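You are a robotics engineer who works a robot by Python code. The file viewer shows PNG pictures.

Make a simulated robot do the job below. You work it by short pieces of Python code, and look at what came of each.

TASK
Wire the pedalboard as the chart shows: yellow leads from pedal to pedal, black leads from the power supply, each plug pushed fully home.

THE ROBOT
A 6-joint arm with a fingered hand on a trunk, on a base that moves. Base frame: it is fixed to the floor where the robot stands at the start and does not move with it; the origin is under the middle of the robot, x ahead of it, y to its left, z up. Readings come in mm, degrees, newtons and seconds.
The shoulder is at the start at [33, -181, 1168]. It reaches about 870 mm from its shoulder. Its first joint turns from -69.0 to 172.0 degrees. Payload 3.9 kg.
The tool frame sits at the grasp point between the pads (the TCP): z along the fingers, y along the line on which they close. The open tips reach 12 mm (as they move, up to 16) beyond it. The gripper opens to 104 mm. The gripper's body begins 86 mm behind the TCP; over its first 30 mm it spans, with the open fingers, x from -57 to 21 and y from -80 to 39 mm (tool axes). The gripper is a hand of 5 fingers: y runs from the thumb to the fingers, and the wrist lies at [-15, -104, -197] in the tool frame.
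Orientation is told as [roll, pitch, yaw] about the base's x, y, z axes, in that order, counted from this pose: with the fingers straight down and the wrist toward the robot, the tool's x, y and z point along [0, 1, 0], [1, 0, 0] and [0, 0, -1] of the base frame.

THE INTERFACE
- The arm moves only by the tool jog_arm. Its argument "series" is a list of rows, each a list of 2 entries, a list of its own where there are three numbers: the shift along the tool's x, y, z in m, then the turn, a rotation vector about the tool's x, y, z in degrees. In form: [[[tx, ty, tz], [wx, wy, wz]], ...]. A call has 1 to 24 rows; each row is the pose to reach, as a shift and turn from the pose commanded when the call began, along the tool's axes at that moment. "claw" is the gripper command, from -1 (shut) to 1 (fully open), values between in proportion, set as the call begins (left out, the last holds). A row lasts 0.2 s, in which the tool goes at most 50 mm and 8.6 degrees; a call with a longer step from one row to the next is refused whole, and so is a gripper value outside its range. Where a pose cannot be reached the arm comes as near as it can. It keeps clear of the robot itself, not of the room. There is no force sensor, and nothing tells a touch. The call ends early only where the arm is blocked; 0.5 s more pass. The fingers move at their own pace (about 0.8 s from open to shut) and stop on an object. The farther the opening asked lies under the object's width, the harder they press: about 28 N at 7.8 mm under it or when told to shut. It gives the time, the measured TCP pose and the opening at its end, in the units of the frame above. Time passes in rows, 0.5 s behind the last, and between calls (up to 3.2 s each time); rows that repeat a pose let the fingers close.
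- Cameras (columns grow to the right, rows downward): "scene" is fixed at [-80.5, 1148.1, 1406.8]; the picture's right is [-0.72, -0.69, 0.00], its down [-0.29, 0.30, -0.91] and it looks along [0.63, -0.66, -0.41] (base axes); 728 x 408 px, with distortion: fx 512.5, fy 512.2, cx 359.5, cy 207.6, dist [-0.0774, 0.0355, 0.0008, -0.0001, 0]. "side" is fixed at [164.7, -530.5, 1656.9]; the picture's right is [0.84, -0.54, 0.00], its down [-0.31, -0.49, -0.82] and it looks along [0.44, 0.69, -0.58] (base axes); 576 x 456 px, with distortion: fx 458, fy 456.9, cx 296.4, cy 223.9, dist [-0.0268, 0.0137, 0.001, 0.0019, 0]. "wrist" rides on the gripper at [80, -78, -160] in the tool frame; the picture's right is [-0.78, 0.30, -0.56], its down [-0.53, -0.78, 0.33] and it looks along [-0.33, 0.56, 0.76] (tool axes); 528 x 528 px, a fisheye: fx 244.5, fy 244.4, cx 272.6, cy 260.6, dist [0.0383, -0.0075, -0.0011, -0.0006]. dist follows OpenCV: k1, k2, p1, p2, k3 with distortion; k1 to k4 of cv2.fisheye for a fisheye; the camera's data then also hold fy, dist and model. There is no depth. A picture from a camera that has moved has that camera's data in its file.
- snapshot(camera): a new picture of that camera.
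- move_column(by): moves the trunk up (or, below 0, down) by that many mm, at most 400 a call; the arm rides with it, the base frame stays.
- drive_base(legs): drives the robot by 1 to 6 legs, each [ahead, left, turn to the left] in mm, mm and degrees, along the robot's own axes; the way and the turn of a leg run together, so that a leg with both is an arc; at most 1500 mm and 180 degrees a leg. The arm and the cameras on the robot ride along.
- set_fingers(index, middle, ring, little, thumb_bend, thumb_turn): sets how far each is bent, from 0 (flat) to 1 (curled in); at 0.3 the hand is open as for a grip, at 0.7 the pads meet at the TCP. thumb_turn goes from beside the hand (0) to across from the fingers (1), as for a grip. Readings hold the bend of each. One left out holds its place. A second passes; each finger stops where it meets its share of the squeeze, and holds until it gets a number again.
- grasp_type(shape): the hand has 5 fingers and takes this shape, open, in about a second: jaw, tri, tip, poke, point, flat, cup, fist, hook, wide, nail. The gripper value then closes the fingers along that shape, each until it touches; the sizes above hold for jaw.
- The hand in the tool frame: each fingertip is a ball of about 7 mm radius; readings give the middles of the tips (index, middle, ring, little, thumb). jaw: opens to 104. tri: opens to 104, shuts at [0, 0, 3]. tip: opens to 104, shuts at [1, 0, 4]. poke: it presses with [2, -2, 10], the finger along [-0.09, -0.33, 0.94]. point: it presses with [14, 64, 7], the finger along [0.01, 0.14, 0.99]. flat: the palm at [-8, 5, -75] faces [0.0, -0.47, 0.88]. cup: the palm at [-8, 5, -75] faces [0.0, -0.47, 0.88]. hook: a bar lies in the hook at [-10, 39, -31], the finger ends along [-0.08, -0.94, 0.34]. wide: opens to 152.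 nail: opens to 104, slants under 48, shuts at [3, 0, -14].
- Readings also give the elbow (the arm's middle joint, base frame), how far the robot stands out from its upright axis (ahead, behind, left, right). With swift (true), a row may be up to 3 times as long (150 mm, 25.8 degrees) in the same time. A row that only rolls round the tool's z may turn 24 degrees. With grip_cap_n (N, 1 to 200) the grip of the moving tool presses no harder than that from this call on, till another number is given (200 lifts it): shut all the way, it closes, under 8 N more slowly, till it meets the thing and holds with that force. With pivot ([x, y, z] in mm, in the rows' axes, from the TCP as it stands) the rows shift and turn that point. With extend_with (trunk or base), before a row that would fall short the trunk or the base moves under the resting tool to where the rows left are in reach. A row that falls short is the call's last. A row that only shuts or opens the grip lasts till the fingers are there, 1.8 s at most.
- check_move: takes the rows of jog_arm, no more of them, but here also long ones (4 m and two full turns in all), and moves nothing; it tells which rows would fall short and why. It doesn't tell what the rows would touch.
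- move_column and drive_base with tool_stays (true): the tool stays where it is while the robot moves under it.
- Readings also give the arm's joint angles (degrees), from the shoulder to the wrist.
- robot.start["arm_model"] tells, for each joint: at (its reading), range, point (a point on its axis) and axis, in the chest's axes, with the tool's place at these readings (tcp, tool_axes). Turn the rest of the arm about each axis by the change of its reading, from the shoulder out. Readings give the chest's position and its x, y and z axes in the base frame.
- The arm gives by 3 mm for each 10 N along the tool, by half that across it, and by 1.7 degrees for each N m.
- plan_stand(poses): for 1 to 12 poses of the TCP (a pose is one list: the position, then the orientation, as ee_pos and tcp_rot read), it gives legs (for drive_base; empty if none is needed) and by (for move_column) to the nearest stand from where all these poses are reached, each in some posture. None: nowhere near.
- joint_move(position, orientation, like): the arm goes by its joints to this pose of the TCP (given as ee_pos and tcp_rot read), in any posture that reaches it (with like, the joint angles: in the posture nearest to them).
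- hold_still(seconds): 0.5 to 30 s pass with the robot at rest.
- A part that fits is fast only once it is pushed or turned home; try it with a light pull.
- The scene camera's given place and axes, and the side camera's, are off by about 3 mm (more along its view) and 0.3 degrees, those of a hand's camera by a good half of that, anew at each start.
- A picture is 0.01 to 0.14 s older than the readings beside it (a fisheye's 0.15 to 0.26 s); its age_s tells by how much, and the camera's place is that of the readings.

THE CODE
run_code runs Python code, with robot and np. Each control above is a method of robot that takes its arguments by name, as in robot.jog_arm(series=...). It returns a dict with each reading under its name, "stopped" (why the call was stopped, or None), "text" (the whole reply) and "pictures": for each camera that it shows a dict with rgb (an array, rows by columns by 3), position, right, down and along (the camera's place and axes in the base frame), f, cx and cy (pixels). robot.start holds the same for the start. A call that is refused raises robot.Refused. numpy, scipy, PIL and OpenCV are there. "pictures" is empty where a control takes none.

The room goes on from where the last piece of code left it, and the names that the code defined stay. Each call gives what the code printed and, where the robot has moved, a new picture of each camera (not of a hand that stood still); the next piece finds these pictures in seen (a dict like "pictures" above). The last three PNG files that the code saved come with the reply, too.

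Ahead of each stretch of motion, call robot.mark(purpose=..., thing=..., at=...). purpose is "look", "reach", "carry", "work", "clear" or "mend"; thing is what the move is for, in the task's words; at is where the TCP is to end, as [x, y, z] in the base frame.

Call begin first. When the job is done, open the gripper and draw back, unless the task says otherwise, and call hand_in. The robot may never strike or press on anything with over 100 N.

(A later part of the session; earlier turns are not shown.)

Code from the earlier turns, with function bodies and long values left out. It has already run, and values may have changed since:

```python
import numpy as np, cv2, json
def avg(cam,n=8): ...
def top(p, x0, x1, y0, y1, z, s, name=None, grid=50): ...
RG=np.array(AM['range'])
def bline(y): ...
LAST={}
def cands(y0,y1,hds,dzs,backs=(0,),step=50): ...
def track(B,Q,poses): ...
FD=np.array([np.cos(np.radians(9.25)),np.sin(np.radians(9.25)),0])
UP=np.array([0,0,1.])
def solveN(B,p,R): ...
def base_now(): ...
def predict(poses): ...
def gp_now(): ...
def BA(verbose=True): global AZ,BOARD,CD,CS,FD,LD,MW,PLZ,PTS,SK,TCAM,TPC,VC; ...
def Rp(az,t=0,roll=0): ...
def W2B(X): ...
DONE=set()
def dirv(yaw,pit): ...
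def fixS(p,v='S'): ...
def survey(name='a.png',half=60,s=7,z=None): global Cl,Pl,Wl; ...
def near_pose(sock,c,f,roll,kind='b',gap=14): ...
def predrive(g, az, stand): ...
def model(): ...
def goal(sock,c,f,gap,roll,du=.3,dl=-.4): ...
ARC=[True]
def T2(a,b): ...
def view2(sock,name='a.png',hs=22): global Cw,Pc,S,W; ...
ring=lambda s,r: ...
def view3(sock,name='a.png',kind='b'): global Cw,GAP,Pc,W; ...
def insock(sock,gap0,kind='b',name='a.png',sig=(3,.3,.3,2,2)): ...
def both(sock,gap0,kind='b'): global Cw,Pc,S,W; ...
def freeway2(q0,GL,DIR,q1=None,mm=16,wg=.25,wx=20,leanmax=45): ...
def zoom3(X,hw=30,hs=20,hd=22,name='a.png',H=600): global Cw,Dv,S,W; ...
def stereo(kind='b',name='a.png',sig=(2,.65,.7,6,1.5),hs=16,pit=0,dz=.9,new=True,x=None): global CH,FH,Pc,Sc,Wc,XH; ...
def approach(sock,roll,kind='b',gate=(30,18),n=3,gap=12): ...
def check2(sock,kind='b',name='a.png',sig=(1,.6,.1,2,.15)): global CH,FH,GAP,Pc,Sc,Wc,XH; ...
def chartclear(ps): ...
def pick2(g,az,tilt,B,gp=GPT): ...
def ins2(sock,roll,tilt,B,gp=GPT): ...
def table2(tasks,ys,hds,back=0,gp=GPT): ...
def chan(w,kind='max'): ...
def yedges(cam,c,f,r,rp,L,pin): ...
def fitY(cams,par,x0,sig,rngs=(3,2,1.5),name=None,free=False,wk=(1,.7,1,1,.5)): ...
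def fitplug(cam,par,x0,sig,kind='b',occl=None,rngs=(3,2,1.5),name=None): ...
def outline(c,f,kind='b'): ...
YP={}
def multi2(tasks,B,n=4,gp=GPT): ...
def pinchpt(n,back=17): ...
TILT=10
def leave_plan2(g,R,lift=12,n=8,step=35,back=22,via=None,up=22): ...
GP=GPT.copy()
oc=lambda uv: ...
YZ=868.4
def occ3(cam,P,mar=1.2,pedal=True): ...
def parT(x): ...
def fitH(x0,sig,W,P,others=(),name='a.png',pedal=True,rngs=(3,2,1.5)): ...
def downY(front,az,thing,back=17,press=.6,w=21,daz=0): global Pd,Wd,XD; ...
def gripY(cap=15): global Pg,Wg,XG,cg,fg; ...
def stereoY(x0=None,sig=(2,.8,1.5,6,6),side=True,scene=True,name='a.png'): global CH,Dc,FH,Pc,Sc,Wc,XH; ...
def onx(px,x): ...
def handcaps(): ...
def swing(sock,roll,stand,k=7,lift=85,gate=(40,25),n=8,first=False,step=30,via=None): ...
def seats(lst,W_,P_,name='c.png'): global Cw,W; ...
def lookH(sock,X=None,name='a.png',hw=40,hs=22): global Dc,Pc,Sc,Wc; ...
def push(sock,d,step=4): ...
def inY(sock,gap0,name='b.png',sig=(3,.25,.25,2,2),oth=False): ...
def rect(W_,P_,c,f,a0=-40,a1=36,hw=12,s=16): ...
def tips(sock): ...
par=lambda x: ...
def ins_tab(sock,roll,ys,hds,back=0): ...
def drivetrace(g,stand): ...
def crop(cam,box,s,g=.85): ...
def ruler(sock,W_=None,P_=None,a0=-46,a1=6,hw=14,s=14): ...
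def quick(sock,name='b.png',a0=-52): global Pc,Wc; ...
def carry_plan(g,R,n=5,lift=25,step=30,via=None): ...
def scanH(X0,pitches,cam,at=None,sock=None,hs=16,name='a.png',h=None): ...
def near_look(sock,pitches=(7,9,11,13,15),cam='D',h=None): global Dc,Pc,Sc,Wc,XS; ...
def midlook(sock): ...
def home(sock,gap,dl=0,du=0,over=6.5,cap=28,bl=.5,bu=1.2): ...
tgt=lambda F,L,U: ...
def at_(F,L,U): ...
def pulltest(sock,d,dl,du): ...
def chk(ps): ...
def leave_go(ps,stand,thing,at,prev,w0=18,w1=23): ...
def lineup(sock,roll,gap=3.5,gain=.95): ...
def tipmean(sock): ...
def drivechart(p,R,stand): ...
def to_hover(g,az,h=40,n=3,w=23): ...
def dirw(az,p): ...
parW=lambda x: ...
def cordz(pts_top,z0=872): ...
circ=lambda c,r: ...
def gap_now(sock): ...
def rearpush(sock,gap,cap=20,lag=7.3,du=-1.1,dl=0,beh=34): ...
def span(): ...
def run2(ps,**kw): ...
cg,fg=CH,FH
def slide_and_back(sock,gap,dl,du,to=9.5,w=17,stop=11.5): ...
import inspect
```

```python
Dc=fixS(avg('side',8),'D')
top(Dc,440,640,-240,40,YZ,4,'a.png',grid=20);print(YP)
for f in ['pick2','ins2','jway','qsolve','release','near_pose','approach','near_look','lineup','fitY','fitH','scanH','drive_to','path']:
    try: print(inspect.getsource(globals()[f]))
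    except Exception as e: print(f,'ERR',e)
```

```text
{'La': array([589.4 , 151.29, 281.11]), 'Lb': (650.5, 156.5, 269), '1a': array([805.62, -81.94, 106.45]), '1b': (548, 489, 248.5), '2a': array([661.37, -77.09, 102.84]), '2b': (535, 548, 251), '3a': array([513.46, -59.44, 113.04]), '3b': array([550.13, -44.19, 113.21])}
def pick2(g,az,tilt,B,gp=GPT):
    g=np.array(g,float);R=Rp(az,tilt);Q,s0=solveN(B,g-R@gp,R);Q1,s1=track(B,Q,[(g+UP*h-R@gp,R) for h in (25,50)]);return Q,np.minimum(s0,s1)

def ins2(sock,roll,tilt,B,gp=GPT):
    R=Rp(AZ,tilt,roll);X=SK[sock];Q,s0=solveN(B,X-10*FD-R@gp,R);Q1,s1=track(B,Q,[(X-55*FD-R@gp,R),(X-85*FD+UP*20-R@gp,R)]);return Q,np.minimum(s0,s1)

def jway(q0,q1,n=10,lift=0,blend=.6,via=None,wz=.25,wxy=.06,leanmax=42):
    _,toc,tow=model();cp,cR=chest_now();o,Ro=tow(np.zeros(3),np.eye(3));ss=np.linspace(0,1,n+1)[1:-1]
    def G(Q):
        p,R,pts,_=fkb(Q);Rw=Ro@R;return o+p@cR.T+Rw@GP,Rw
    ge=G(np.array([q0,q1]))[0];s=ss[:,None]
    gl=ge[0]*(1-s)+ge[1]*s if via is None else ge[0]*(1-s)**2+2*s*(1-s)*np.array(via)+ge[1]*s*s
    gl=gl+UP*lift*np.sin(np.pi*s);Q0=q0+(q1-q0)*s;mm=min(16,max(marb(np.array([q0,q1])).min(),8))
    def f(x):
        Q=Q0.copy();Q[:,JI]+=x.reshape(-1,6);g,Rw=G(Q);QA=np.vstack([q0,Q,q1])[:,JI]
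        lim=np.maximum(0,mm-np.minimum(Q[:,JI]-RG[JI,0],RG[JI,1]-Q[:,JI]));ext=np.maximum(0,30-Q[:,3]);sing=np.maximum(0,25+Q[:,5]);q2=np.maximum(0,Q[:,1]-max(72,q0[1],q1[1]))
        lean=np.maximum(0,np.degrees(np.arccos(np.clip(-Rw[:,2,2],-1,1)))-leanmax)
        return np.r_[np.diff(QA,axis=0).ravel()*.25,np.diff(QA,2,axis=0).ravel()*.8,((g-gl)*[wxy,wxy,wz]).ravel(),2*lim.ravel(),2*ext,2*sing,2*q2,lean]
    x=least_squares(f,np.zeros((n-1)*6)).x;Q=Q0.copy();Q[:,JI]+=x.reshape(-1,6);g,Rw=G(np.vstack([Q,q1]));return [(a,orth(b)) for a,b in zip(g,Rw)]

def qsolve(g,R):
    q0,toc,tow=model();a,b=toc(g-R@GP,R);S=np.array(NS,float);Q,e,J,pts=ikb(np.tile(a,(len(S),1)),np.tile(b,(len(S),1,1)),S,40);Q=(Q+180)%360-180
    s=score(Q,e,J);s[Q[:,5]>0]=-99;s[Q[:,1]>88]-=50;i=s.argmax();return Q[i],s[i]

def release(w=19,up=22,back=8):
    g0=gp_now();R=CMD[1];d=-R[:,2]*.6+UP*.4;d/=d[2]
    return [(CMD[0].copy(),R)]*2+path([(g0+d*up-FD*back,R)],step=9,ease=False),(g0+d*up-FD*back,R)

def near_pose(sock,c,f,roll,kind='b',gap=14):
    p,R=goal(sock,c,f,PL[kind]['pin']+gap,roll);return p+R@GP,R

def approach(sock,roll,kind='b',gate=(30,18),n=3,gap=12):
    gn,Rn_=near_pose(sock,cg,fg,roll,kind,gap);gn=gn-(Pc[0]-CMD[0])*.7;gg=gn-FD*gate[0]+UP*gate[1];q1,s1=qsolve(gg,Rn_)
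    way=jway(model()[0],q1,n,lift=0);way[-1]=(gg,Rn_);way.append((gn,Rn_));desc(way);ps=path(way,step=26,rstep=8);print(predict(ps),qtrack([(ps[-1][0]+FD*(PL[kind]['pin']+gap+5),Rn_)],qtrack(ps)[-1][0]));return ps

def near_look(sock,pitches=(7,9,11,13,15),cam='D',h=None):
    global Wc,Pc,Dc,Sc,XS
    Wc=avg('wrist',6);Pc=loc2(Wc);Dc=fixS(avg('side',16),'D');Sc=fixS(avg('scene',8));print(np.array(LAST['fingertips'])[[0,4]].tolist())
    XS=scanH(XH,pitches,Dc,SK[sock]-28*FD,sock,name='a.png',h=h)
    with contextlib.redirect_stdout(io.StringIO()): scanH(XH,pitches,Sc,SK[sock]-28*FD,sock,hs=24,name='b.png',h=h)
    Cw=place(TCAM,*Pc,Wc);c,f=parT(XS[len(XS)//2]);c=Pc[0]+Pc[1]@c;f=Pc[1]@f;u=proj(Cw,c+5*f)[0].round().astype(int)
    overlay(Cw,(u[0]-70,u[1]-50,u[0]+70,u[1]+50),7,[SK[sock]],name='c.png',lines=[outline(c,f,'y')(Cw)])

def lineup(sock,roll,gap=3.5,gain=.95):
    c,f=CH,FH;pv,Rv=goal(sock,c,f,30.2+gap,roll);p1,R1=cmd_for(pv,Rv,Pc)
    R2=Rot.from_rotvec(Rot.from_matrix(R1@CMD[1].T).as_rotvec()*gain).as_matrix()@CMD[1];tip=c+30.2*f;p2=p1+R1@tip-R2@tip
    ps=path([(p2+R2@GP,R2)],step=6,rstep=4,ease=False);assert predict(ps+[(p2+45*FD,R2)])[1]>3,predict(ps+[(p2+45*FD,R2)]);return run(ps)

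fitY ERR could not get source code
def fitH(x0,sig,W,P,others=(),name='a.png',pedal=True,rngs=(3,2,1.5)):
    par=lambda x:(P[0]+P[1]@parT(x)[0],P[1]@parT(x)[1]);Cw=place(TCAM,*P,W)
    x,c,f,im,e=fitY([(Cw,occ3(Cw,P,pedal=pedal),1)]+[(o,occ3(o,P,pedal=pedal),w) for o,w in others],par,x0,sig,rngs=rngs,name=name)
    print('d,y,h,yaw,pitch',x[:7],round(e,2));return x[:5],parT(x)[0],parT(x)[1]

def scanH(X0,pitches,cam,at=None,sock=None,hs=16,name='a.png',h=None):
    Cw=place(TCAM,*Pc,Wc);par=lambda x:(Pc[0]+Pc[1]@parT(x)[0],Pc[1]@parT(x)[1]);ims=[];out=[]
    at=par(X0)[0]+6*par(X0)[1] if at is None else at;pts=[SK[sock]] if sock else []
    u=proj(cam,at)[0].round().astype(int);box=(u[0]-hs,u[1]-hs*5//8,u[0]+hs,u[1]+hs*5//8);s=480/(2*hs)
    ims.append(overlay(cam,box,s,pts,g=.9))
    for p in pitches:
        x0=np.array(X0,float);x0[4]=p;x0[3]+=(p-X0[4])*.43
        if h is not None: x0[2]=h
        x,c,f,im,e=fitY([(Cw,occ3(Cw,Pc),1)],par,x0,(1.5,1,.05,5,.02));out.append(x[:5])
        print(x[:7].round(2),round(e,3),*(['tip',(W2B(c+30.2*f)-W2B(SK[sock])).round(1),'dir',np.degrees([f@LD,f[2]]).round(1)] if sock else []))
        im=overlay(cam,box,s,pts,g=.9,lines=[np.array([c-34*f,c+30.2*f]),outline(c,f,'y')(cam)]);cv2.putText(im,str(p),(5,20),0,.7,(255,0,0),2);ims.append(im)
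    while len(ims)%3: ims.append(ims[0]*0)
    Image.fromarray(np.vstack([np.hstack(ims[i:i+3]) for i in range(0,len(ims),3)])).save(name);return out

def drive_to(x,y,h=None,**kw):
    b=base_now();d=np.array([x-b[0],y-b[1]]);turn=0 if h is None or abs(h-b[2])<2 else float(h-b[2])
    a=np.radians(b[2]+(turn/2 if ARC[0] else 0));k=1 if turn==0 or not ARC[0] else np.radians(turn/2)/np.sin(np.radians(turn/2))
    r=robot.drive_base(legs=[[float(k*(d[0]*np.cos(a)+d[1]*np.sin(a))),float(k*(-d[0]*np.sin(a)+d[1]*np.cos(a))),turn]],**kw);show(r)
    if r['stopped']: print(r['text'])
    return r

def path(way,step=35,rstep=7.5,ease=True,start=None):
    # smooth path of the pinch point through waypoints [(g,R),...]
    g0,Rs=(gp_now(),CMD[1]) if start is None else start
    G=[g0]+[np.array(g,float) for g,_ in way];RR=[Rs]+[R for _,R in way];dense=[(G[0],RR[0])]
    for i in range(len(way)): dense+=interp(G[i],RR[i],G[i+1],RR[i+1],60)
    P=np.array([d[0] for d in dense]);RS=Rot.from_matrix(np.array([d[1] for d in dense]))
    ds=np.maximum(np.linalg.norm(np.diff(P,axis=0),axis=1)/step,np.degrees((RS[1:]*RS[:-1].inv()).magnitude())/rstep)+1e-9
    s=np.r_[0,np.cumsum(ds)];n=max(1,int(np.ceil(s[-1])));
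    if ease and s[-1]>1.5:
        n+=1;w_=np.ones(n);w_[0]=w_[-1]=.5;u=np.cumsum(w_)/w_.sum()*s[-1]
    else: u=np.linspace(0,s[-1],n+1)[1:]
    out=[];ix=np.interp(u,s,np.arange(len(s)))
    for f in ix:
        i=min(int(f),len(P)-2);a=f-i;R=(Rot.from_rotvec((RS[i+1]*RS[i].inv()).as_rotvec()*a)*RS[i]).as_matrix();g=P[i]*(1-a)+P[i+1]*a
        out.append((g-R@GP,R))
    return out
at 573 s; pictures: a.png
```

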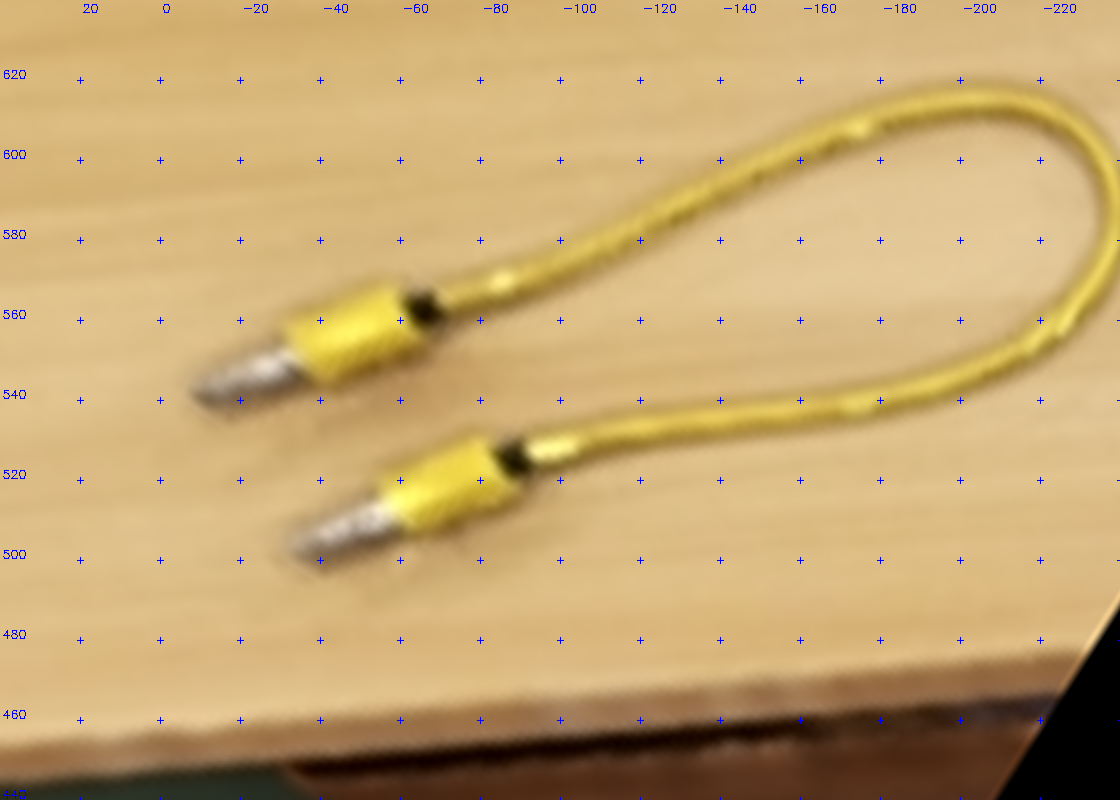

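```python
for n,x0 in (('3a',[513,-58.5,112]),('3b',[551,-35.5,110])):
    par=lambda x:(np.array([x[0],x[1],YZ]),dirv(x[2],0))
    try:
        x,c,f,im,e=fitY([(Dc,np.zeros(Dc['rgb'].shape[:2],bool),1)],par,x0,(3,3,8),name='b.png');print(n,x[:3],e);YP[n]=x[:3]
    except Exception as ex: print('ERR',ex);YP[n]=np.array(x0,float)
gb=pinchpt('3b');print(gb)
ys=np.arange(-200,501,50);hds=np.arange(-20,61,10)
for bk in (0,60):
    table2([(tuple(gb.round()),110,10),('D_out',5,12),((640,60,868),237,10),('R_in',-2,12)],ys,hds,back=bk)
```

```text
ERR 'numpy.ndarray' object is not callable
ERR 'numpy.ndarray' object is not callable
[556.81 -51.47 868.4 ]
[((np.float64(557.0), np.float64(-51.0), np.float64(868.0)), 110, 10), ('D_out', 5, 12), ((640, 60, 868), 237, 10), ('R_in', -2, 12)]
     -20-10  0 10 20 30 40 50 60 | -20-10  0 10 20 30 40 50 60 | -20-10  0 10 20 30 40 50 60 | -20-10  0 10 20 30 40 50 60
-200   .  .  .  .  .  .  .  .  8 |   .  .  .  .  .  .  .  .  . |   .  .  .  .  .  .  3  0  3 |   .  .  .  .  .  .  .  .  .
-150   .  .  .  .  .  .  .  6  7 |   .  .  .  .  .  .  .  .  . |   .  .  .  .  .  1  .  .  4 |   .  .  .  .  .  .  .  .  .
-100   .  .  .  .  .  .  7  6  5 |   .  .  .  .  .  .  .  .  . |   .  .  .  .  0  .  .  .  9 |   .  .  .  .  .  .  .  .  .
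 -50   .  .  .  .  . 10  6  5  3 |   .  .  .  .  .  .  .  .  . |   .  .  .  .  .  .  .  . 16 |   .  .  .  .  .  .  .  .  .
   0   .  .  .  2 11  7  5  1  . |   .  .  .  .  .  .  .  .  . |   .  .  .  .  .  .  .  3 24 |   .  .  .  .  .  .  .  .  .
  50   .  .  5 14  9  7  .  .  . |   .  .  .  .  .  .  .  .  . |   .  .  .  .  .  .  . 10 14 |   .  .  .  .  .  .  .  .  .
 100   .  6 20 14 10  .  .  .  . |   .  .  .  .  .  .  .  .  . |   .  .  .  .  .  .  . 17  . |   .  .  .  .  .  .  .  .  .
 150   6 19 20 15  6  .  .  .  . |   .  .  .  .  .  .  .  .  4 |   .  .  .  .  .  .  2 17  . |   .  .  .  .  .  .  .  .  .
 200  16 30 23 19  .  .  .  .  . |   .  .  .  .  .  .  .  8  2 |   .  .  .  .  .  .  7  3  . |   .  .  .  .  .  .  .  .  .
 250  25 34 27  7  .  .  .  .  . |   .  .  .  .  .  .  9  6  0 |   .  .  .  .  .  . 11  .  . |   .  .  .  .  .  .  .  .  .
 300  28 38 32  .  .  .  .  .  . |   .  .  .  .  .  . 11  5  . |   .  .  .  .  .  . 14  .  . |   .  .  .  .  .  .  .  .  .
 350  30 40 30  .  .  .  .  .  . |   .  .  .  .  . 17 10  4  1 |   .  .  .  .  .  . 14  .  . |   .  .  .  .  .  .  .  .  1
 400  31 38 28  .  .  .  .  .  . |   .  .  .  .  . 16 10  4  9 |   .  .  .  .  .  . 13  .  . |   .  .  .  .  .  .  .  6  .
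 450  24 30 27  5  .  .  .  .  . |   .  .  .  . 14 16 10  7  . |   .  .  .  .  .  . 11  .  . |   .  .  .  .  .  . 11  4  .
 500   . 14 20 14  .  .  .  .  . |   .  .  .  . 20 17 11 14  . |   .  .  .  .  .  .  .  .  . |   .  .  .  .  . 12 10  3  .
[((np.float64(557.0), np.float64(-51.0), np.float64(868.0)), 110, 10), ('D_out', 5, 12), ((640, 60, 868), 237, 10), ('R_in', -2, 12)]
     -20-10  0 10 20 30 40 50 60 | -20-10  0 10 20 30 40 50 60 | -20-10  0 10 20 30 40 50 60 | -20-10  0 10 20 30 40 50 60
-200   .  .  .  .  .  .  1 13 16 |   .  .  .  .  .  .  .  .  . |   .  .  .  .  .  .  .  .  4 |   .  .  .  .  .  .  .  .  .
-150   .  .  .  .  .  . 10 15 11 |   .  .  .  .  .  .  .  .  . |   .  .  .  .  .  .  .  0  4 |   .  .  .  .  .  .  .  .  .
-100   .  .  .  .  .  9 15 11 10 |   .  .  .  .  .  .  .  .  . |   .  .  .  .  .  .  .  .  6 |   .  .  .  .  .  .  .  .  .
 -50   .  .  .  .  9 17 12 10  . |   .  .  .  .  .  .  .  .  . |   .  .  .  .  .  .  .  . 11 |   .  .  .  .  .  .  .  .  .
   0   .  .  .  9 19 14 12  .  . |   .  .  .  .  .  .  .  .  . |   .  .  .  .  .  .  .  0 17 |   .  .  .  .  .  .  .  .  .
  50   .  .  9 22 18 14  .  .  . |   .  .  .  .  .  .  .  .  . |   .  .  .  .  .  .  .  4 22 |   .  .  .  .  .  .  .  .  .
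 100   .  7 20 23 18  2  .  .  . |   .  .  .  .  .  .  .  .  . |   .  .  .  .  .  .  .  9 13 |   .  .  .  .  .  .  .  .  .
 150   6 18 31 25 21  .  .  .  . |   .  .  .  .  .  .  .  .  . |   .  .  .  .  .  .  . 13  . |   .  .  .  .  .  .  .  .  .
 200  14 27 34 28  .  .  .  .  . |   .  .  .  .  .  .  .  .  . |   .  .  .  .  .  .  . 16  . |   .  .  .  .  .  .  .  .  .
 250  22 33 38 30  .  .  .  .  . |   .  .  .  .  .  .  .  .  8 |   .  .  .  .  .  .  0 15  . |   .  .  .  .  .  .  .  .  .
 300  28 35 41 24  .  .  .  .  . |   .  .  .  .  .  .  .  6  7 |   .  .  .  .  .  .  1 12  . |   .  .  .  .  .  .  .  .  .
 350  32 37 37 21  .  .  .  .  . |   .  .  .  .  .  .  . 11  8 |   .  .  .  .  .  .  2 11  . |   .  .  .  .  .  .  .  .  .
 400  21 31 32 21  .  .  .  .  . |   .  .  .  .  .  .  5 12 12 |   .  .  .  .  .  .  .  8  6 |   .  .  .  .  .  .  .  .  5
 450   . 14 23 21  .  .  .  .  . |   .  .  .  .  .  . 14 14 17 |   .  .  .  .  .  .  .  .  . |   .  .  .  .  .  .  .  .  5
 500   .  .  . 10 12  .  .  .  . |   .  .  .  .  .  . 17 18  . |   .  .  .  .  .  .  .  .  . |   .  .  .  .  .  .  . 10  4
at 573 s; pictures: none, as the robot has not moved
```

```python
YP['3b']=np.array([551,-35.5,110.]);YP['3a']=np.array([513,-58.5,112.])
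ys=np.arange(350,701,25);hds=np.arange(-5,46,5)
table2([(tuple(gb.round()),110,10),('D_out',5,12),((640,60,868),237,10),('R_in',-2,12)],ys,hds,back=0)
multi2([(tuple(gb.round()),110,10),('D_out',5,12)],cands(400,600,np.arange(0,31,2.5),(170,),backs=(0,20,40),step=12.5),n=6)
print(base_now(),SK['D_out'],SK['D_dc'],SK['D_in'],SK['R_in'],SK['R_dc'])
```

```text
[((np.float64(557.0), np.float64(-51.0), np.float64(868.0)), 110, 10), ('D_out', 5, 12), ((640, 60, 868), 237, 10), ('R_in', -2, 12)]
      -5  0  5 10 15 20 25 30 35 40 45 |  -5  0  5 10 15 20 25 30 35 40 45 |  -5  0  5 10 15 20 25 30 35 40 45 |  -5  0  5 10 15 20 25 30 35 40 45
 350  38 30 15  .  .  .  .  .  .  .  . |   .  .  .  .  .  .  . 17 14 10  7 |   .  .  .  .  .  .  .  .  5 14  . |   .  .  .  .  .  .  .  .  .  .  .
 375  37 29 15  .  .  .  .  .  .  .  . |   .  .  .  .  .  . 11 17 13 10  7 |   .  .  .  .  .  .  .  .  6 13  . |   .  .  .  .  .  .  .  .  .  .  .
 400  35 28 15  .  .  .  .  .  .  .  . |   .  .  .  .  .  . 17 16 13 10  7 |   .  .  .  .  .  .  .  .  5 13  . |   .  .  .  .  .  .  .  .  .  .  9
 425  33 27 17  .  .  .  .  .  .  .  . |   .  .  .  .  .  8 20 16 13 10  7 |   .  .  .  .  .  .  .  .  5 13  1 |   .  .  .  .  .  .  .  .  .  9  8
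 450  30 27 19  5  .  .  .  .  .  .  . |   .  .  .  .  . 14 20 16 13 10  8 |   .  .  .  .  .  .  .  .  4 11  7 |   .  .  .  .  .  .  .  .  2 11  8
 475  25 25 20 10  .  .  .  .  .  .  . |   .  .  .  .  . 17 20 16 13 11  9 |   .  .  .  .  .  .  .  .  3  9  9 |   .  .  .  .  .  .  .  . 14 11  7
 500  18 20 20 14  .  .  .  .  .  .  . |   .  .  .  .  . 20 20 17 14 11 11 |   .  .  .  .  .  .  .  .  .  .  . |   .  .  .  .  .  .  . 12 14 10  7
 525   . 11 14 14 11  .  .  .  .  .  . |   .  .  .  .  5 21 20 17 14 13 14 |   .  .  .  .  .  .  .  .  .  .  . |   .  .  .  .  .  .  . 17 13 10  6
 550   .  .  .  .  .  .  .  .  .  .  . |   .  .  .  .  7 21 21 18 16 15 18 |   .  .  .  .  .  .  .  .  .  .  . |   .  .  .  .  .  . 14 17 13  9  6
 575   .  .  .  .  .  .  .  .  .  .  . |   .  .  .  .  7 21 22 19 17 18 21 |   .  .  .  .  .  .  .  .  .  .  . |   .  .  .  .  .  2 18 17 13  9  6
 600   .  .  .  .  .  .  .  .  .  .  . |   .  .  .  .  5 20 23 20 19 21 15 |   .  .  .  .  .  .  .  .  .  .  . |   .  .  .  .  . 13 20 16 13  9  6
 625   .  .  .  .  .  .  .  .  .  .  . |   .  .  .  .  . 19 24 22 22 25  7 |   .  .  .  .  .  .  .  .  .  .  . |   .  .  .  .  . 18 20 16 13  9  6
 650   .  .  .  .  .  .  .  .  .  .  . |   .  .  .  .  . 16 25 24 25 22  . |   .  .  .  .  .  .  .  .  .  .  . |   .  .  .  .  7 21 20 17 13 10  7
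 675   .  .  .  .  .  .  .  .  .  .  . |   .  .  .  .  . 12 22 27 28 18  . |   .  .  .  .  .  .  .  .  .  .  . |   .  .  .  . 12 23 20 17 13 10  8
 700   .  .  .  .  .  .  .  .  .  .  . |   .  .  .  .  .  3 18 24 26 14  . |   .  .  .  .  .  .  .  .  .  .  . |   .  .  .  . 14 24 21 17 14 11 10
[136. 538.  18. 170.] [10. 16.] [[-10, 68, 0, 38, 127, -58, -73], [52, 5, 0, 24, -32, -71, 109]]
[136. 538.  15. 170.] [11.  7.] [[-3, 66, 0, 39, 119, -60, -70], [58, 2, 0, 13, -35, -66, 112]]
[137. 525.  15. 170.] [11.  6.] [[-12, 68, 0, 47, 125, -54, -68], [59, 1, 0, 11, -36, -66, 113]]
[139. 512.  15. 170.] [5. 3.] [[-18, 70, 0, 53, 130, -49, -66], [61, 0, 0, 8, -37, -65, 116]]
[137. 525.  18. 170.] [-0. 16.] [[-18, 70, 0, 46, 134, -53, -72], [53, 4, 0, 23, -33, -71, 110]]
[136. 538.  20. 170.] [-2. 22.] [[-15, 69, 0, 36, 135, -58, -76], [49, 7, 0, 31, -29, -74, 107]]
[101.1 878.2  33.4] [864.16 365.71 901.64] [859.17 396.31 901.64] [854.17 426.9  901.64] [837.42 529.54 901.64] [842.42 498.95 901.64]
at 573 s; pictures: none, as the robot has not moved
```

```python
for y,h,bk in [(500,5,0),(475,5,0),(450,0,0),(450,5,30),(400,0,0),(400,5,40),(400,10,60),(350,-5,0),(350,10,60),(300,10,60),(200,10,60),(100,10,30),(50,10,0),(0,20,40)]:
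    B=np.array([[bline(y)-bk,y,h,170]],float);Q,s=pick2(gb,110,10,B);print(y,h,bk,s.round(0),Q[0].round(0))
for y,h in [(400,30),(400,38),(425,37),(450,30),(500,25),(550,22),(600,25)]:
    B=np.array([[bline(y),y,h,170]],float);Q,s=ins2('D_out',5,12,B);Q2,s2=pick2((640,60,868),237,10,B);print('D_out',y,h,s.round(0),Q[0].round(0),'| trail',s2.round(0),Q2[0].round(0))
print(RG, model()[0])
```

```text
500 5 0 [20.] [  5.  58.   0.  58.  97. -59. -53.]
475 5 0 [20.] [ -3.  59.   0.  68.  97. -53. -47.]
450 0 0 [27.] [  4.  51.   0.  73.  84. -58. -41.]
450 5 30 [24.] [  2.  55.   0.  69.  89. -55. -42.]
400 0 0 [29.] [ -3.  51.   0.  86.  78. -54. -30.]
400 5 40 [27.] [ -2.  53.   0.  81.  81. -52. -30.]
400 10 60 [21.] [ -8.  59.   0.  79.  89. -45. -31.]
350 -5 0 [38.] [  2.  38.   0.  92.  62. -63. -25.]
350 10 60 [21.] [-13.  57.   0.  90.  78. -42. -18.]
300 10 60 [24.] [-14.  51.   0.  98.  65. -44.  -8.]
200 10 60 [28.] [-11.  34.   0. 108.  43. -56.   1.]
100 10 30 [19.] [-12.  12.   0. 117.  23. -67.  -2.]
50 10 0 [15.] [-15.  -3.   0. 121.  13. -70.  -9.]
0 20 40 [17.] [-14.  -2.   0. 119.   8. -67.   2.]
D_out 400 30 [17.] [ 45.   4.   0.  38. -31. -83. 116.] | trail [-3.] [  15.   47.    0.   60.   65. -116. -132.]
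D_out 400 38 [11.] [ 37.  13.   0.  51. -23. -90. 116.] | trail [11.] [  -5.   60.    0.   66.   87. -104. -128.]
D_out 425 37 [12.] [ 35.  14.   0.  53. -22. -89. 114.] | trail [9.] [  -1.   59.    0.   60.   82. -106. -134.]
D_out 450 30 [17.] [ 41.   9.   0.  44. -27. -84. 112.] | trail [-4.] [  22.   48.    0.   44.   56. -115. -145.]
D_out 500 25 [20.] [ 44.   9.   0.  40. -27. -79. 109.] | trail [-99.] [  51.   40.    0.    5.   24. -106. -170.]
D_out 550 22 [23.] [ 46.  10.   0.  36. -26. -75. 106.] | trail [-99.] [  33.   41.    0.   35.   33. -122. -170.]
D_out 600 25 [23.] [ 41.  19.   0.  42. -19. -76. 103.] | trail [-99.] [  28.   45.    0.   35.   34. -124. -180.]
[[ -66.  170.]
 [ -23.  147.]
 [   0.    0.]
 [   2.  144.]
 [-164.  164.]
 [-115.  115.]
 [-172.  172.]] [ 38.   -1.8   0.   48.1 -41.  -94.8 120.4]
at 573 s; pictures: none, as the robot has not moved
```

```python
stand=(bline(390),390,0)
gh=gb+UP*52
gv,azv=predrive(gh,110,stand);print(gv,azv,W2B(gv))
ps=leave_plan2(gv,Rp(azv,TILT),lift=25,n=8)
chk(ps);print(drivetrace(gv,stand));print(drivechart(*ps[-1],stand),min(chartclear(ps)))
```

```text
[684.3  733.94 920.4 ] 143.4 [-118.2   119.39   18.76]
   [726. 871. 941.] FLU [-55. 248.  40.] az 21 lean 10 xz 0.13
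   [733. 853. 948.] FLU [-50. 229.  47.] az 39 lean 15 xz 0.13
   [732. 836. 952.] FLU [-55. 212.  50.] az 60 lean 17 xz 0.14
   [724. 818. 952.] FLU [-65. 196.  51.] az 81 lean 17 xz 0.16
   [714. 799. 948.] FLU [-78. 178.  47.] az 102 lean 16 xz 0.17
   [703. 779. 941.] FLU [-93. 161.  39.] az 120 lean 14 xz 0.18
   [692. 758. 931.] FLU [-107.  142.   29.] az 134 lean 12 xz 0.19
   [684. 734. 920.] FLU [-118.  119.   19.] az 143 lean 10 xz 0.17
26 (array([ -8.,  60.,   0.,  96.,  81., -52., -20.]), np.float64(11.4)) 28.15859976036904
every row is in reach
[[-118.0, 119.0, 19.0], [-156.0, -41.0, 19.0], [-200.0, -198.0, 19.0], [-251.0, -349.0, 19.0], [-308.0, -495.0, 19.0], [-371.0, -635.0, 19.0]]
177 999
at 573 s; pictures: scene, wrist, side
```

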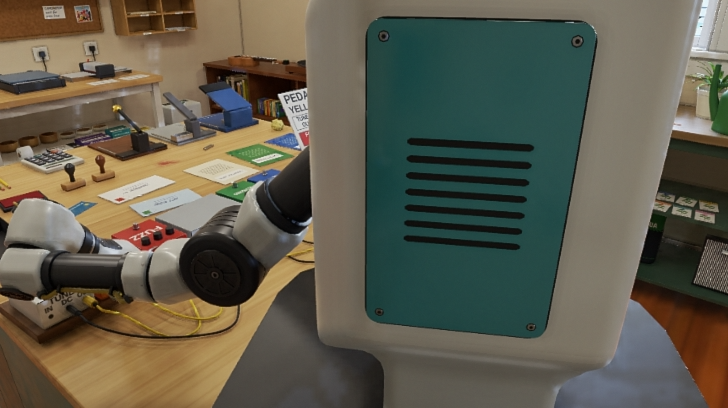

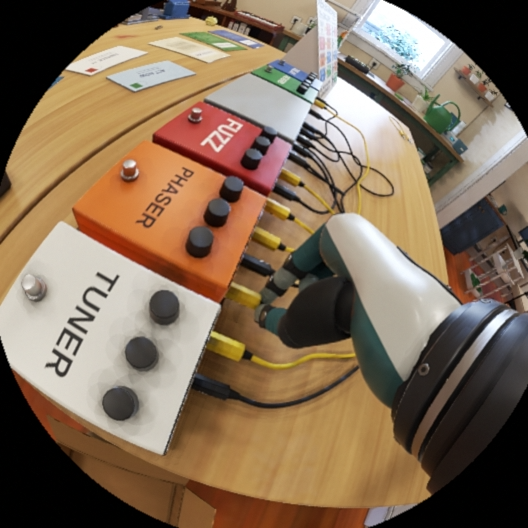

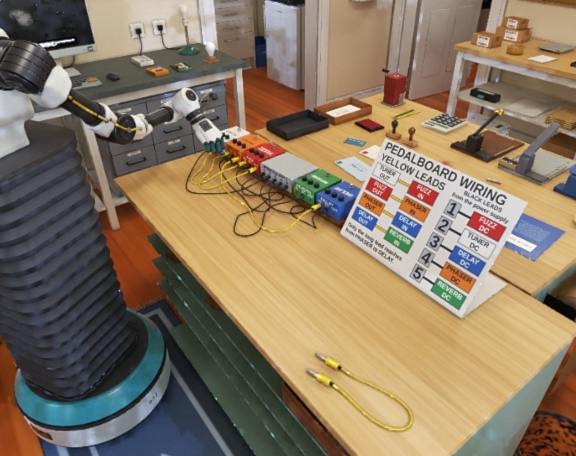

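```python
print(ARC,bline(878),bline(390));print({k:v for k,v in LAST.items() if k not in('pictures','text')})
```

```text
[True] 106.39999999999998 149.344
{'stopped': None, 'time': 573.1, 'ee_pos': [742.8, 899.0, 904.7], 'tcp_rot': [11.8, -2.0, -82.4], 'width': 0.2, 'shape': 'tip', 'bend': [0.68, 1.0, 1.0, 1.0, 0.7, 1.0], 'fingertips': [[1.3, 7.6, 4.0], [-9.3, -1.8, -59.3], [-25.1, -4.2, -66.2], [-37.0, -6.2, -70.7], [-0.4, -7.5, 2.6]], 'joint angles': [38.0, -1.8, 0.0, 48.1, -41.0, -94.8, 120.4], 'elbow': [392.5, 870.0, 1101.2], "joints allow a turn about the tool's z of": [40.0, -230.0], 'trunk travel left (down, up)': [-445.0, 13.0], 'robot x, y, heading': [101.1, 878.2, 33.4], 'stands out': [585.0, 301.0, 284.0, 371.0], 'chest position': [80.7, 864.3, 1347.3], 'chest axes': [[0.8355, 0.5495, -0.0024], [-0.5495, 0.8355, 0.002], [0.0031, -0.0003, 1.0]]}
at 573 s; pictures: none, as the robot has not moved
```

```python
stand=(bline(385)-50,385,5)
multi2([(tuple(gb.round()),110,10)],np.array([[*stand,170],[stand[0],stand[1],8,170],[stand[0],stand[1],2,170]]))
gh=gb+UP*58
gv,azv=predrive(gh,110,stand);print(gv,azv,W2B(gv))
ps=leave_plan2(gv,Rp(azv,TILT),lift=22,n=8)
ok=chk(ps);print(drivetrace(gv,stand));dc=drivechart(*ps[-1],stand);print(dc)
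assert ok and dc>60 and predict(ps)[1]>3
leave_go(ps,stand,'last yellow lead (delay out to reverb in)',gb,'yellow plug in phaser in')
survey(z=YZ);print(gp_now())
```

```text
[100. 385.   2. 170.] [33.] [[5, 45, 0, 80, 72, -58, -30]]
[100. 385.   5. 170.] [29.] [[-1, 50, 0, 82, 77, -53, -28]]
[100. 385.   8. 170.] [23.] [[-8, 56, 0, 84, 83, -46, -27]]
[710.72 711.63 926.4 ] 138.4 [-95.72  93.12  24.76]
   [729. 868. 941.] FLU [-53. 245.  39.] az 21 lean 10 xz 0.13
   [739. 848. 948.] FLU [-46. 223.  46.] az 38 lean 14 xz 0.12
   [741. 827. 952.] FLU [-47. 202.  50.] az 59 lean 17 xz 0.13
   [737. 806. 952.] FLU [-55. 182.  51.] az 79 lean 17 xz 0.15
   [730. 784. 949.] FLU [-65. 161.  48.] az 99 lean 16 xz 0.16
   [722. 762. 943.] FLU [-76. 141.  42.] az 116 lean 15 xz 0.18
   [715. 738. 935.] FLU [-87. 119.  33.] az 129 lean 12 xz 0.19
   [711. 712. 926.] FLU [-96.  93.  25.] az 138 lean 10 xz 0.17
25 (array([ -5.,  61.,   0.,  91.,  82., -52., -19.]), np.float64(11.4)) 27.31221517474688
every row is in reach
[[-96.0, 93.0, 25.0], [-141.0, -60.0, 25.0], [-191.0, -210.0, 25.0], [-246.0, -356.0, 25.0], [-306.0, -498.0, 25.0], [-371.0, -635.0, 25.0]]
157
16 (array([ -5.,  60.,   0.,  91.,  81., -52., -19.]), np.float64(14.4))
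t 580.3 stopped None pos [712.5 712.6 930.3] err(F,L,U) [0.85 1.97 0.13] rot [-0.14 -0.01  0.1 ] w 21.7 q [-3.8, 59.6, 0.0, 90.9, 79.8, -53.5, -18.3]
{'time': 584.7, 'stopped': None, 'ee_pos': [551.1, -57.9, 929.3], 'tcp_rot': [9.9, 0.0, 19.6], 'width': 21.7, 'joint angles': [-4.0, 59.8, 0.0, 91.1, 79.8, -53.4, -18.0], 'robot x, y, heading': [98.3, 384.0, 4.8]}
cmd-read [1.18 0.7  0.29]
loc-read [0. 0. 0. 0. 0. 0.] | loc-cmd FLU [-0.9  -1.53  0.84] [-0.05  0.03 -0.07] | socks 0  knobs 0 
[551.71 -55.62 925.82]
at 585 s; pictures: scene, wrist, side, a.png
```

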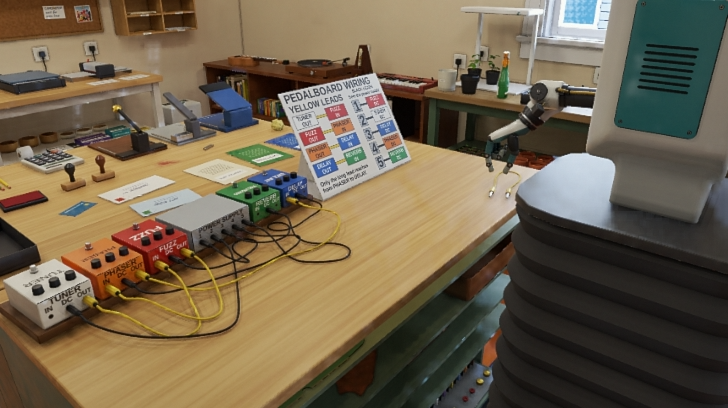

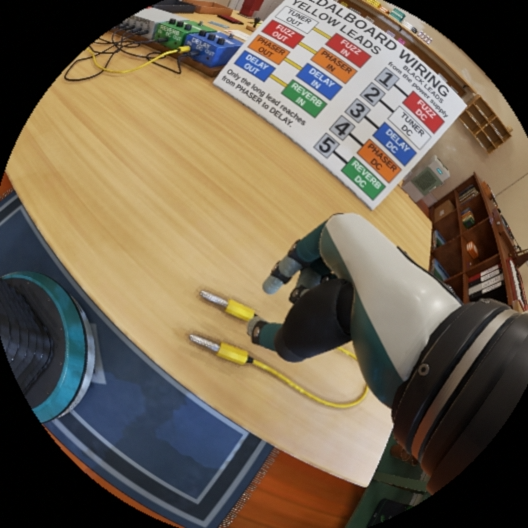

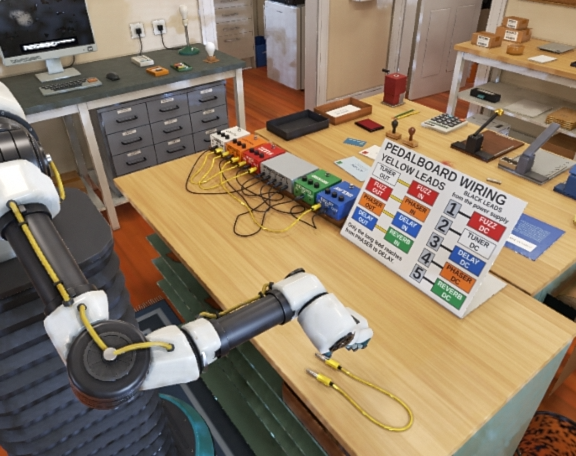

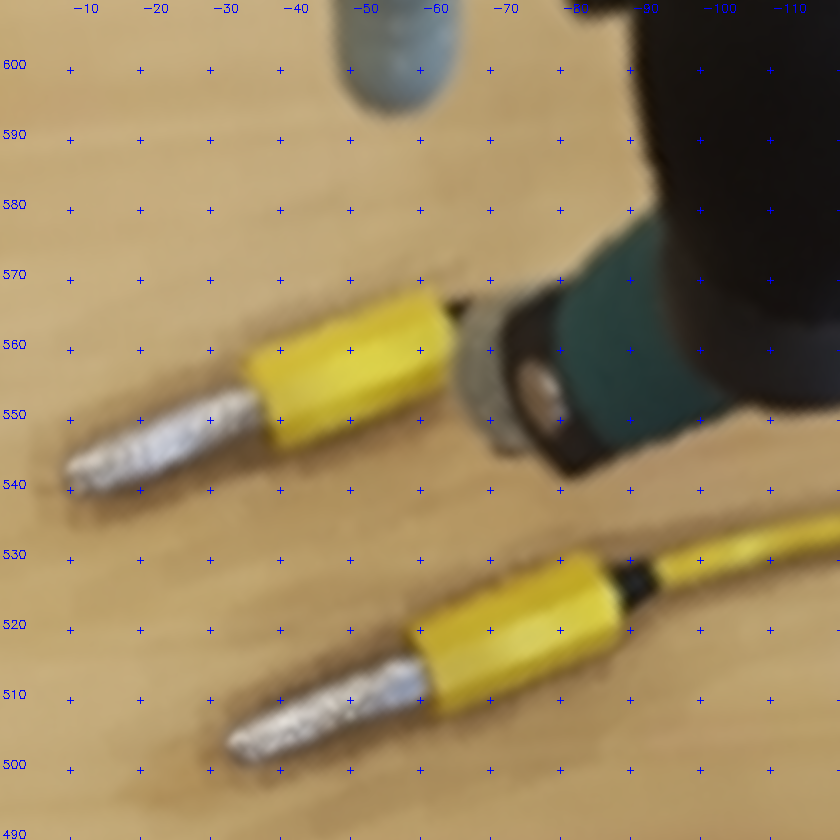

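```python
downY((552.5,-37.5),111,'last yellow lead, plug for delay out',back=17.5,press=1.8,w=23)
```

```text
on table [552.11 -37.26 111.6 ] 0.1
7 (array([  4.,  48.,   0.,  79.,  74., -58., -30.]), np.float64(29.8))
t 586.5 stopped None pos [560.2 -54.5 872. ] err(F,L,U) [-0.28 -1.22  1.88] rot [-0.23 -0.05 -0.16] w 22.1 q [3.7, 48.5, 0.0, 79.5, 74.7, -57.7, -30.0]
loc-read [0. 0. 0. 0. 0. 0.] | loc-cmd FLU [-0.48 -1.58  2.51] [-0.23 -0.02 -0.14] | socks 0  knobs 0 
d,y,h,yaw,pitch [18.39 -0.22  0.48  0.38 10.    6.53  3.3 ] 0.1
[[0.4, 18.2, 4.6], [-9.1, -3.3, -46.9], [-25.0, -7.2, -55.1], [-36.4, -9.0, -61.9], [0.5, -19.7, 3.1]] [559.45 -53.34 868.87]
at 586 s; pictures: scene, wrist, side, b.png, a.png
```

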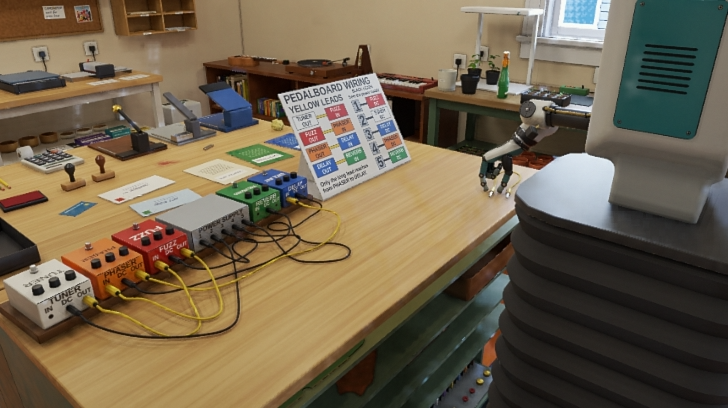

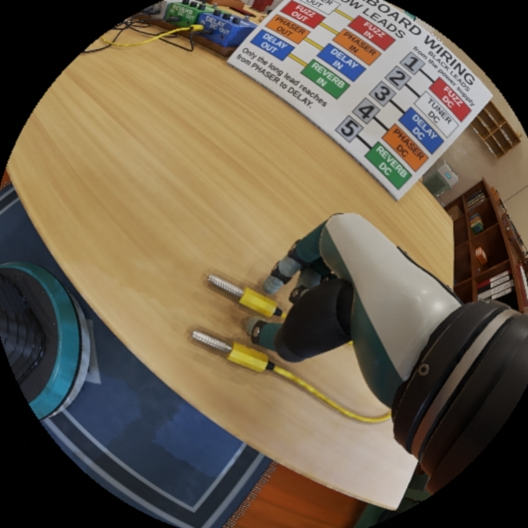

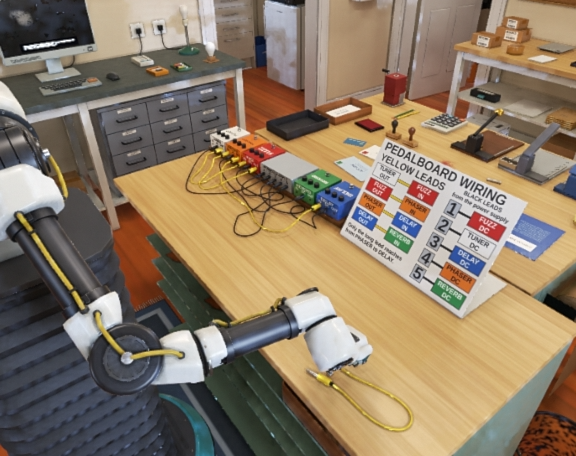

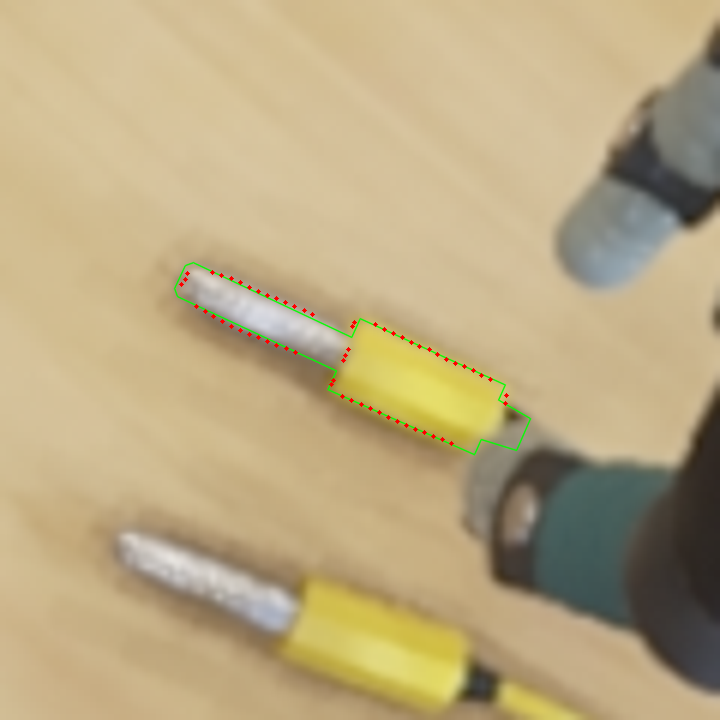

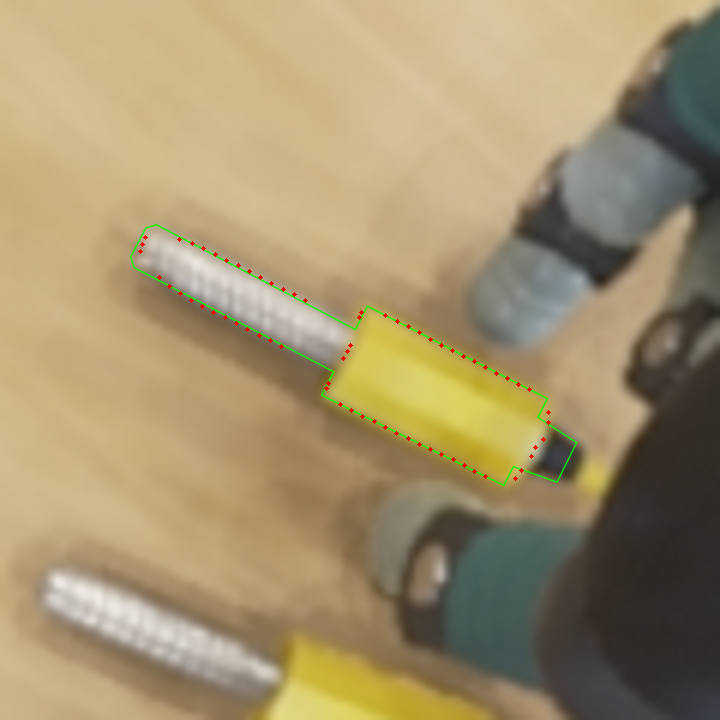

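```python
gripY(15);print(span())
```

```text
t 587.6 stopped None pos [560.  -54.9 872. ] err(F,L,U) [-0.54 -1.58  1.88] rot [-0.27  0.05 -0.16] w 8.2 q [3.8, 48.5, 0.0, 79.4, 74.6, -57.8, -29.9]
[[6.7, 7.8, 4.6], [-0.4, -13.7, 2.8]]
loc-read [0. 0. 0. 0. 0. 0.] | loc-cmd FLU [-0.59 -1.65  2.41] [-0.25  0.05 -0.14] | socks 0  knobs 0 
d,y,h,yaw,pitch [ 19.34  -2.83   0.49 -12.98  10.     6.71   3.23] 0.13
22.713432149281182
at 588 s; pictures: scene, wrist, side, a.png
```

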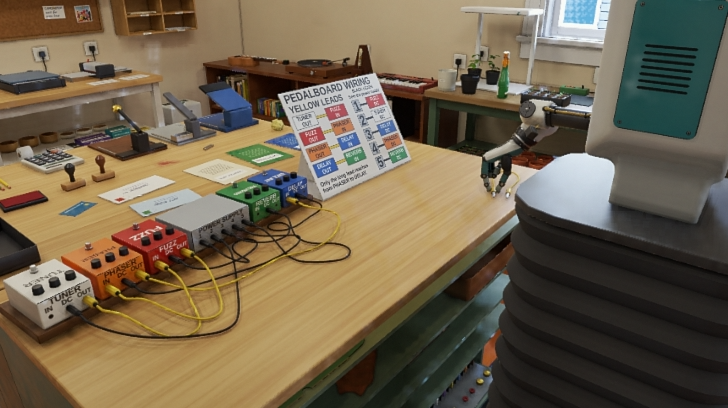

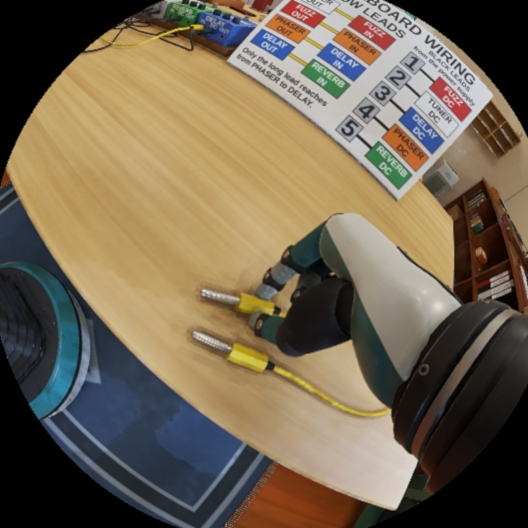

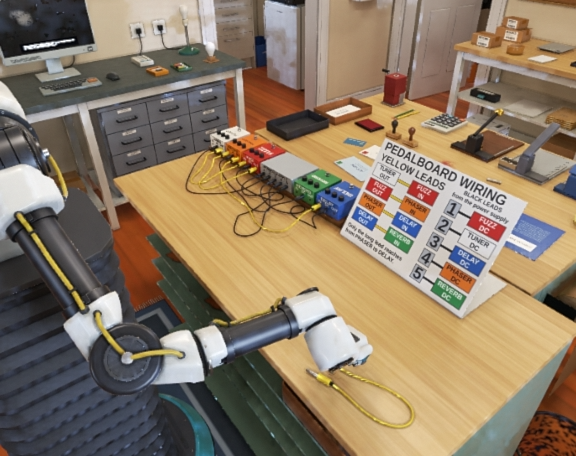

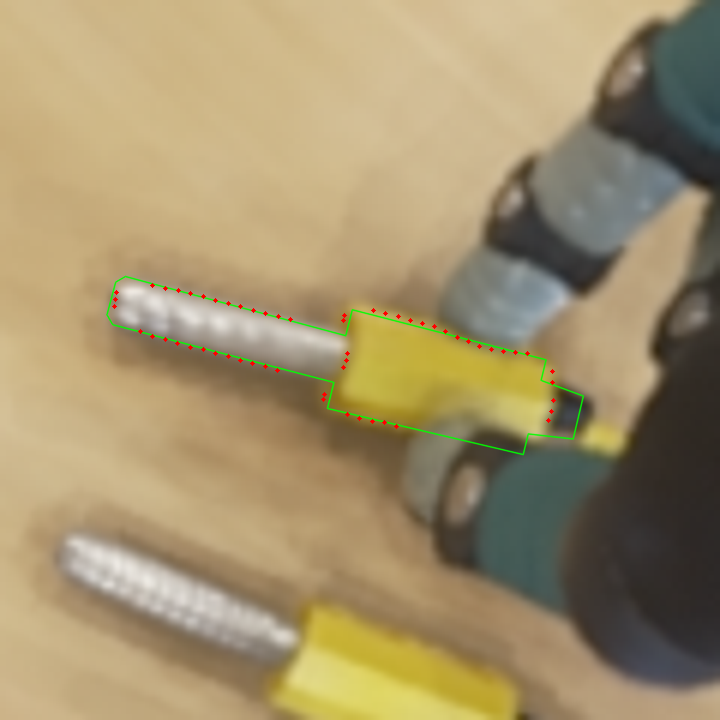

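```python
for roll in (0,5,10):
    gn,Rn_=near_pose('D_out',cg,fg,roll,'y',12);pe,Re=goal('D_out',cg,fg,-6,roll)
    print(roll,gn,chartclear([(gn-Rn_@GP,Rn_),(pe,Re)]),Re[:,2].round(2))
gn,Rn_=near_pose('D_out',cg,fg,5,'y',12);pe,Re=goal('D_out',cg,fg,-6,5)
for y in (375,400,425,450,500):
    for h in (25,30,35,40):
        B=np.array([[bline(y),y,h,170]],float);Q,s=solveN(B,pe,Re);Q1,s1=track(B,Q,[(gn-Rn_@GP,Rn_),(gn-45*FD+35*UP-Rn_@GP,Rn_)]);print(y,h,s.round(),s1.round(),Q[0].round())
```

```text
0 [803.25 352.98 902.22] [71, 29] [ 0.18 -0.01 -0.98]
5 [803.26 352.95 901.98] [69, 27] [ 0.16  0.07 -0.98]
10 [803.26 352.94 901.74] [67, 25] [ 0.15  0.16 -0.98]
375 25 [-99.] [-56.] [ 73.  -2.   0. -16. -33. -70. 140.]
375 30 [-99.] [-61.] [ 63.   2.   0.   3. -31. -79. 134.]
375 35 [16.] [3.] [ 52.   7.   0.  26. -26. -89. 129.]
375 40 [20.] [-1.] [ 45.  12.   0.  38. -22. -95. 128.]
400 25 [-99.] [-59.] [ 70.  -0.   0. -11. -33. -72. 136.]
400 30 [8.] [6.] [ 58.   4.   0.  15. -29. -83. 130.]
400 35 [21.] [2.] [ 48.   9.   0.  32. -25. -91. 126.]
400 40 [20.] [-1.] [ 42.  15.   0.  42. -20. -95. 126.]
425 25 [-99.] [-62.] [ 67.   2.   0.  -5. -32. -73. 133.]
425 30 [14.] [6.] [ 53.   7.   0.  24. -28. -86. 126.]
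425 35 [24.] [2.] [ 46.  12.   0.  36. -23. -91. 124.]
425 40 [19.] [-1.] [ 39.  17.   0.  46. -18. -96. 124.]
450 25 [-99.] [9.] [ 61.   4.   0.   8. -31. -77. 128.]
450 30 [18.] [6.] [ 50.   9.   0.  28. -26. -87. 123.]
450 35 [23.] [2.] [ 43.  14.   0.  40. -21. -92. 122.]
450 40 [19.] [-1.] [ 37.  20.   0.  48. -16. -96. 123.]
500 25 [11.] [9.] [ 55.   8.   0.  20. -28. -80. 122.]
500 30 [22.] [6.] [ 46.  14.   0.  34. -23. -87. 119.]
500 35 [23.] [3.] [ 40.  19.   0.  44. -17. -92. 119.]
500 40 [20.] [0.] [ 33.  25.   0.  52. -11. -95. 121.]
at 588 s; pictures: none, as the robot has not moved
```

```python
for y,h,bk in [(425,32,0),(450,30,0),(475,27,0),(500,27,0),(525,25,0),(550,25,0),(450,35,20),(500,32,15)]:
    B=np.array([[bline(y)-bk,y,h,170]],float);Q,s=solveN(B,pe,Re);Q1,s1=track(B,Q,[(gn-Rn_@GP,Rn_)]);Q2,s2=track(B,Q1,[(gn-14*FD+16*UP-Rn_@GP,Rn_)]);Q3,s3=track(B,Q2,[(gn-45*FD+35*UP-Rn_@GP,Rn_)])
    print(y,h,bk,s.round(),s1.round(),s2.round(),s3.round(),Q[0].round(),Q3[0].round())
```

```text
425 32 0 [19.] [16.] [11.] [4.] [ 50.   9.   0.  29. -26. -88. 125.] [  28.    7.    0.   75.  -26. -111.  117.]
450 30 0 [18.] [17.] [12.] [6.] [ 50.   9.   0.  28. -26. -87. 123.] [  28.    8.    0.   75.  -26. -109.  116.]
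475 27 0 [14.] [19.] [14.] [8.] [ 53.   8.   0.  23. -28. -83. 123.] [  29.    8.    0.   73.  -27. -107.  113.]
500 27 0 [17.] [20.] [15.] [8.] [ 51.  10.   0.  27. -26. -83. 120.] [  27.   11.    0.   75.  -24. -107.  113.]
525 25 0 [13.] [21.] [17.] [10.] [ 53.  10.   0.  22. -27. -80. 119.] [  28.   12.    0.   74.  -23. -105.  111.]
550 25 0 [14.] [22.] [17.] [10.] [ 52.  13.   0.  24. -25. -80. 117.] [  27.   15.    0.   75.  -20. -105.  110.]
450 35 20 [15.] [17.] [12.] [4.] [ 51.  14.   0.  25. -23. -85. 124.] [  26.   15.    0.   75.  -19. -111.  119.]
500 32 15 [16.] [19.] [14.] [6.] [ 50.  16.   0.  27. -22. -84. 120.] [  25.   18.    0.   76.  -17. -109.  116.]
at 588 s; pictures: none, as the robot has not moved
```

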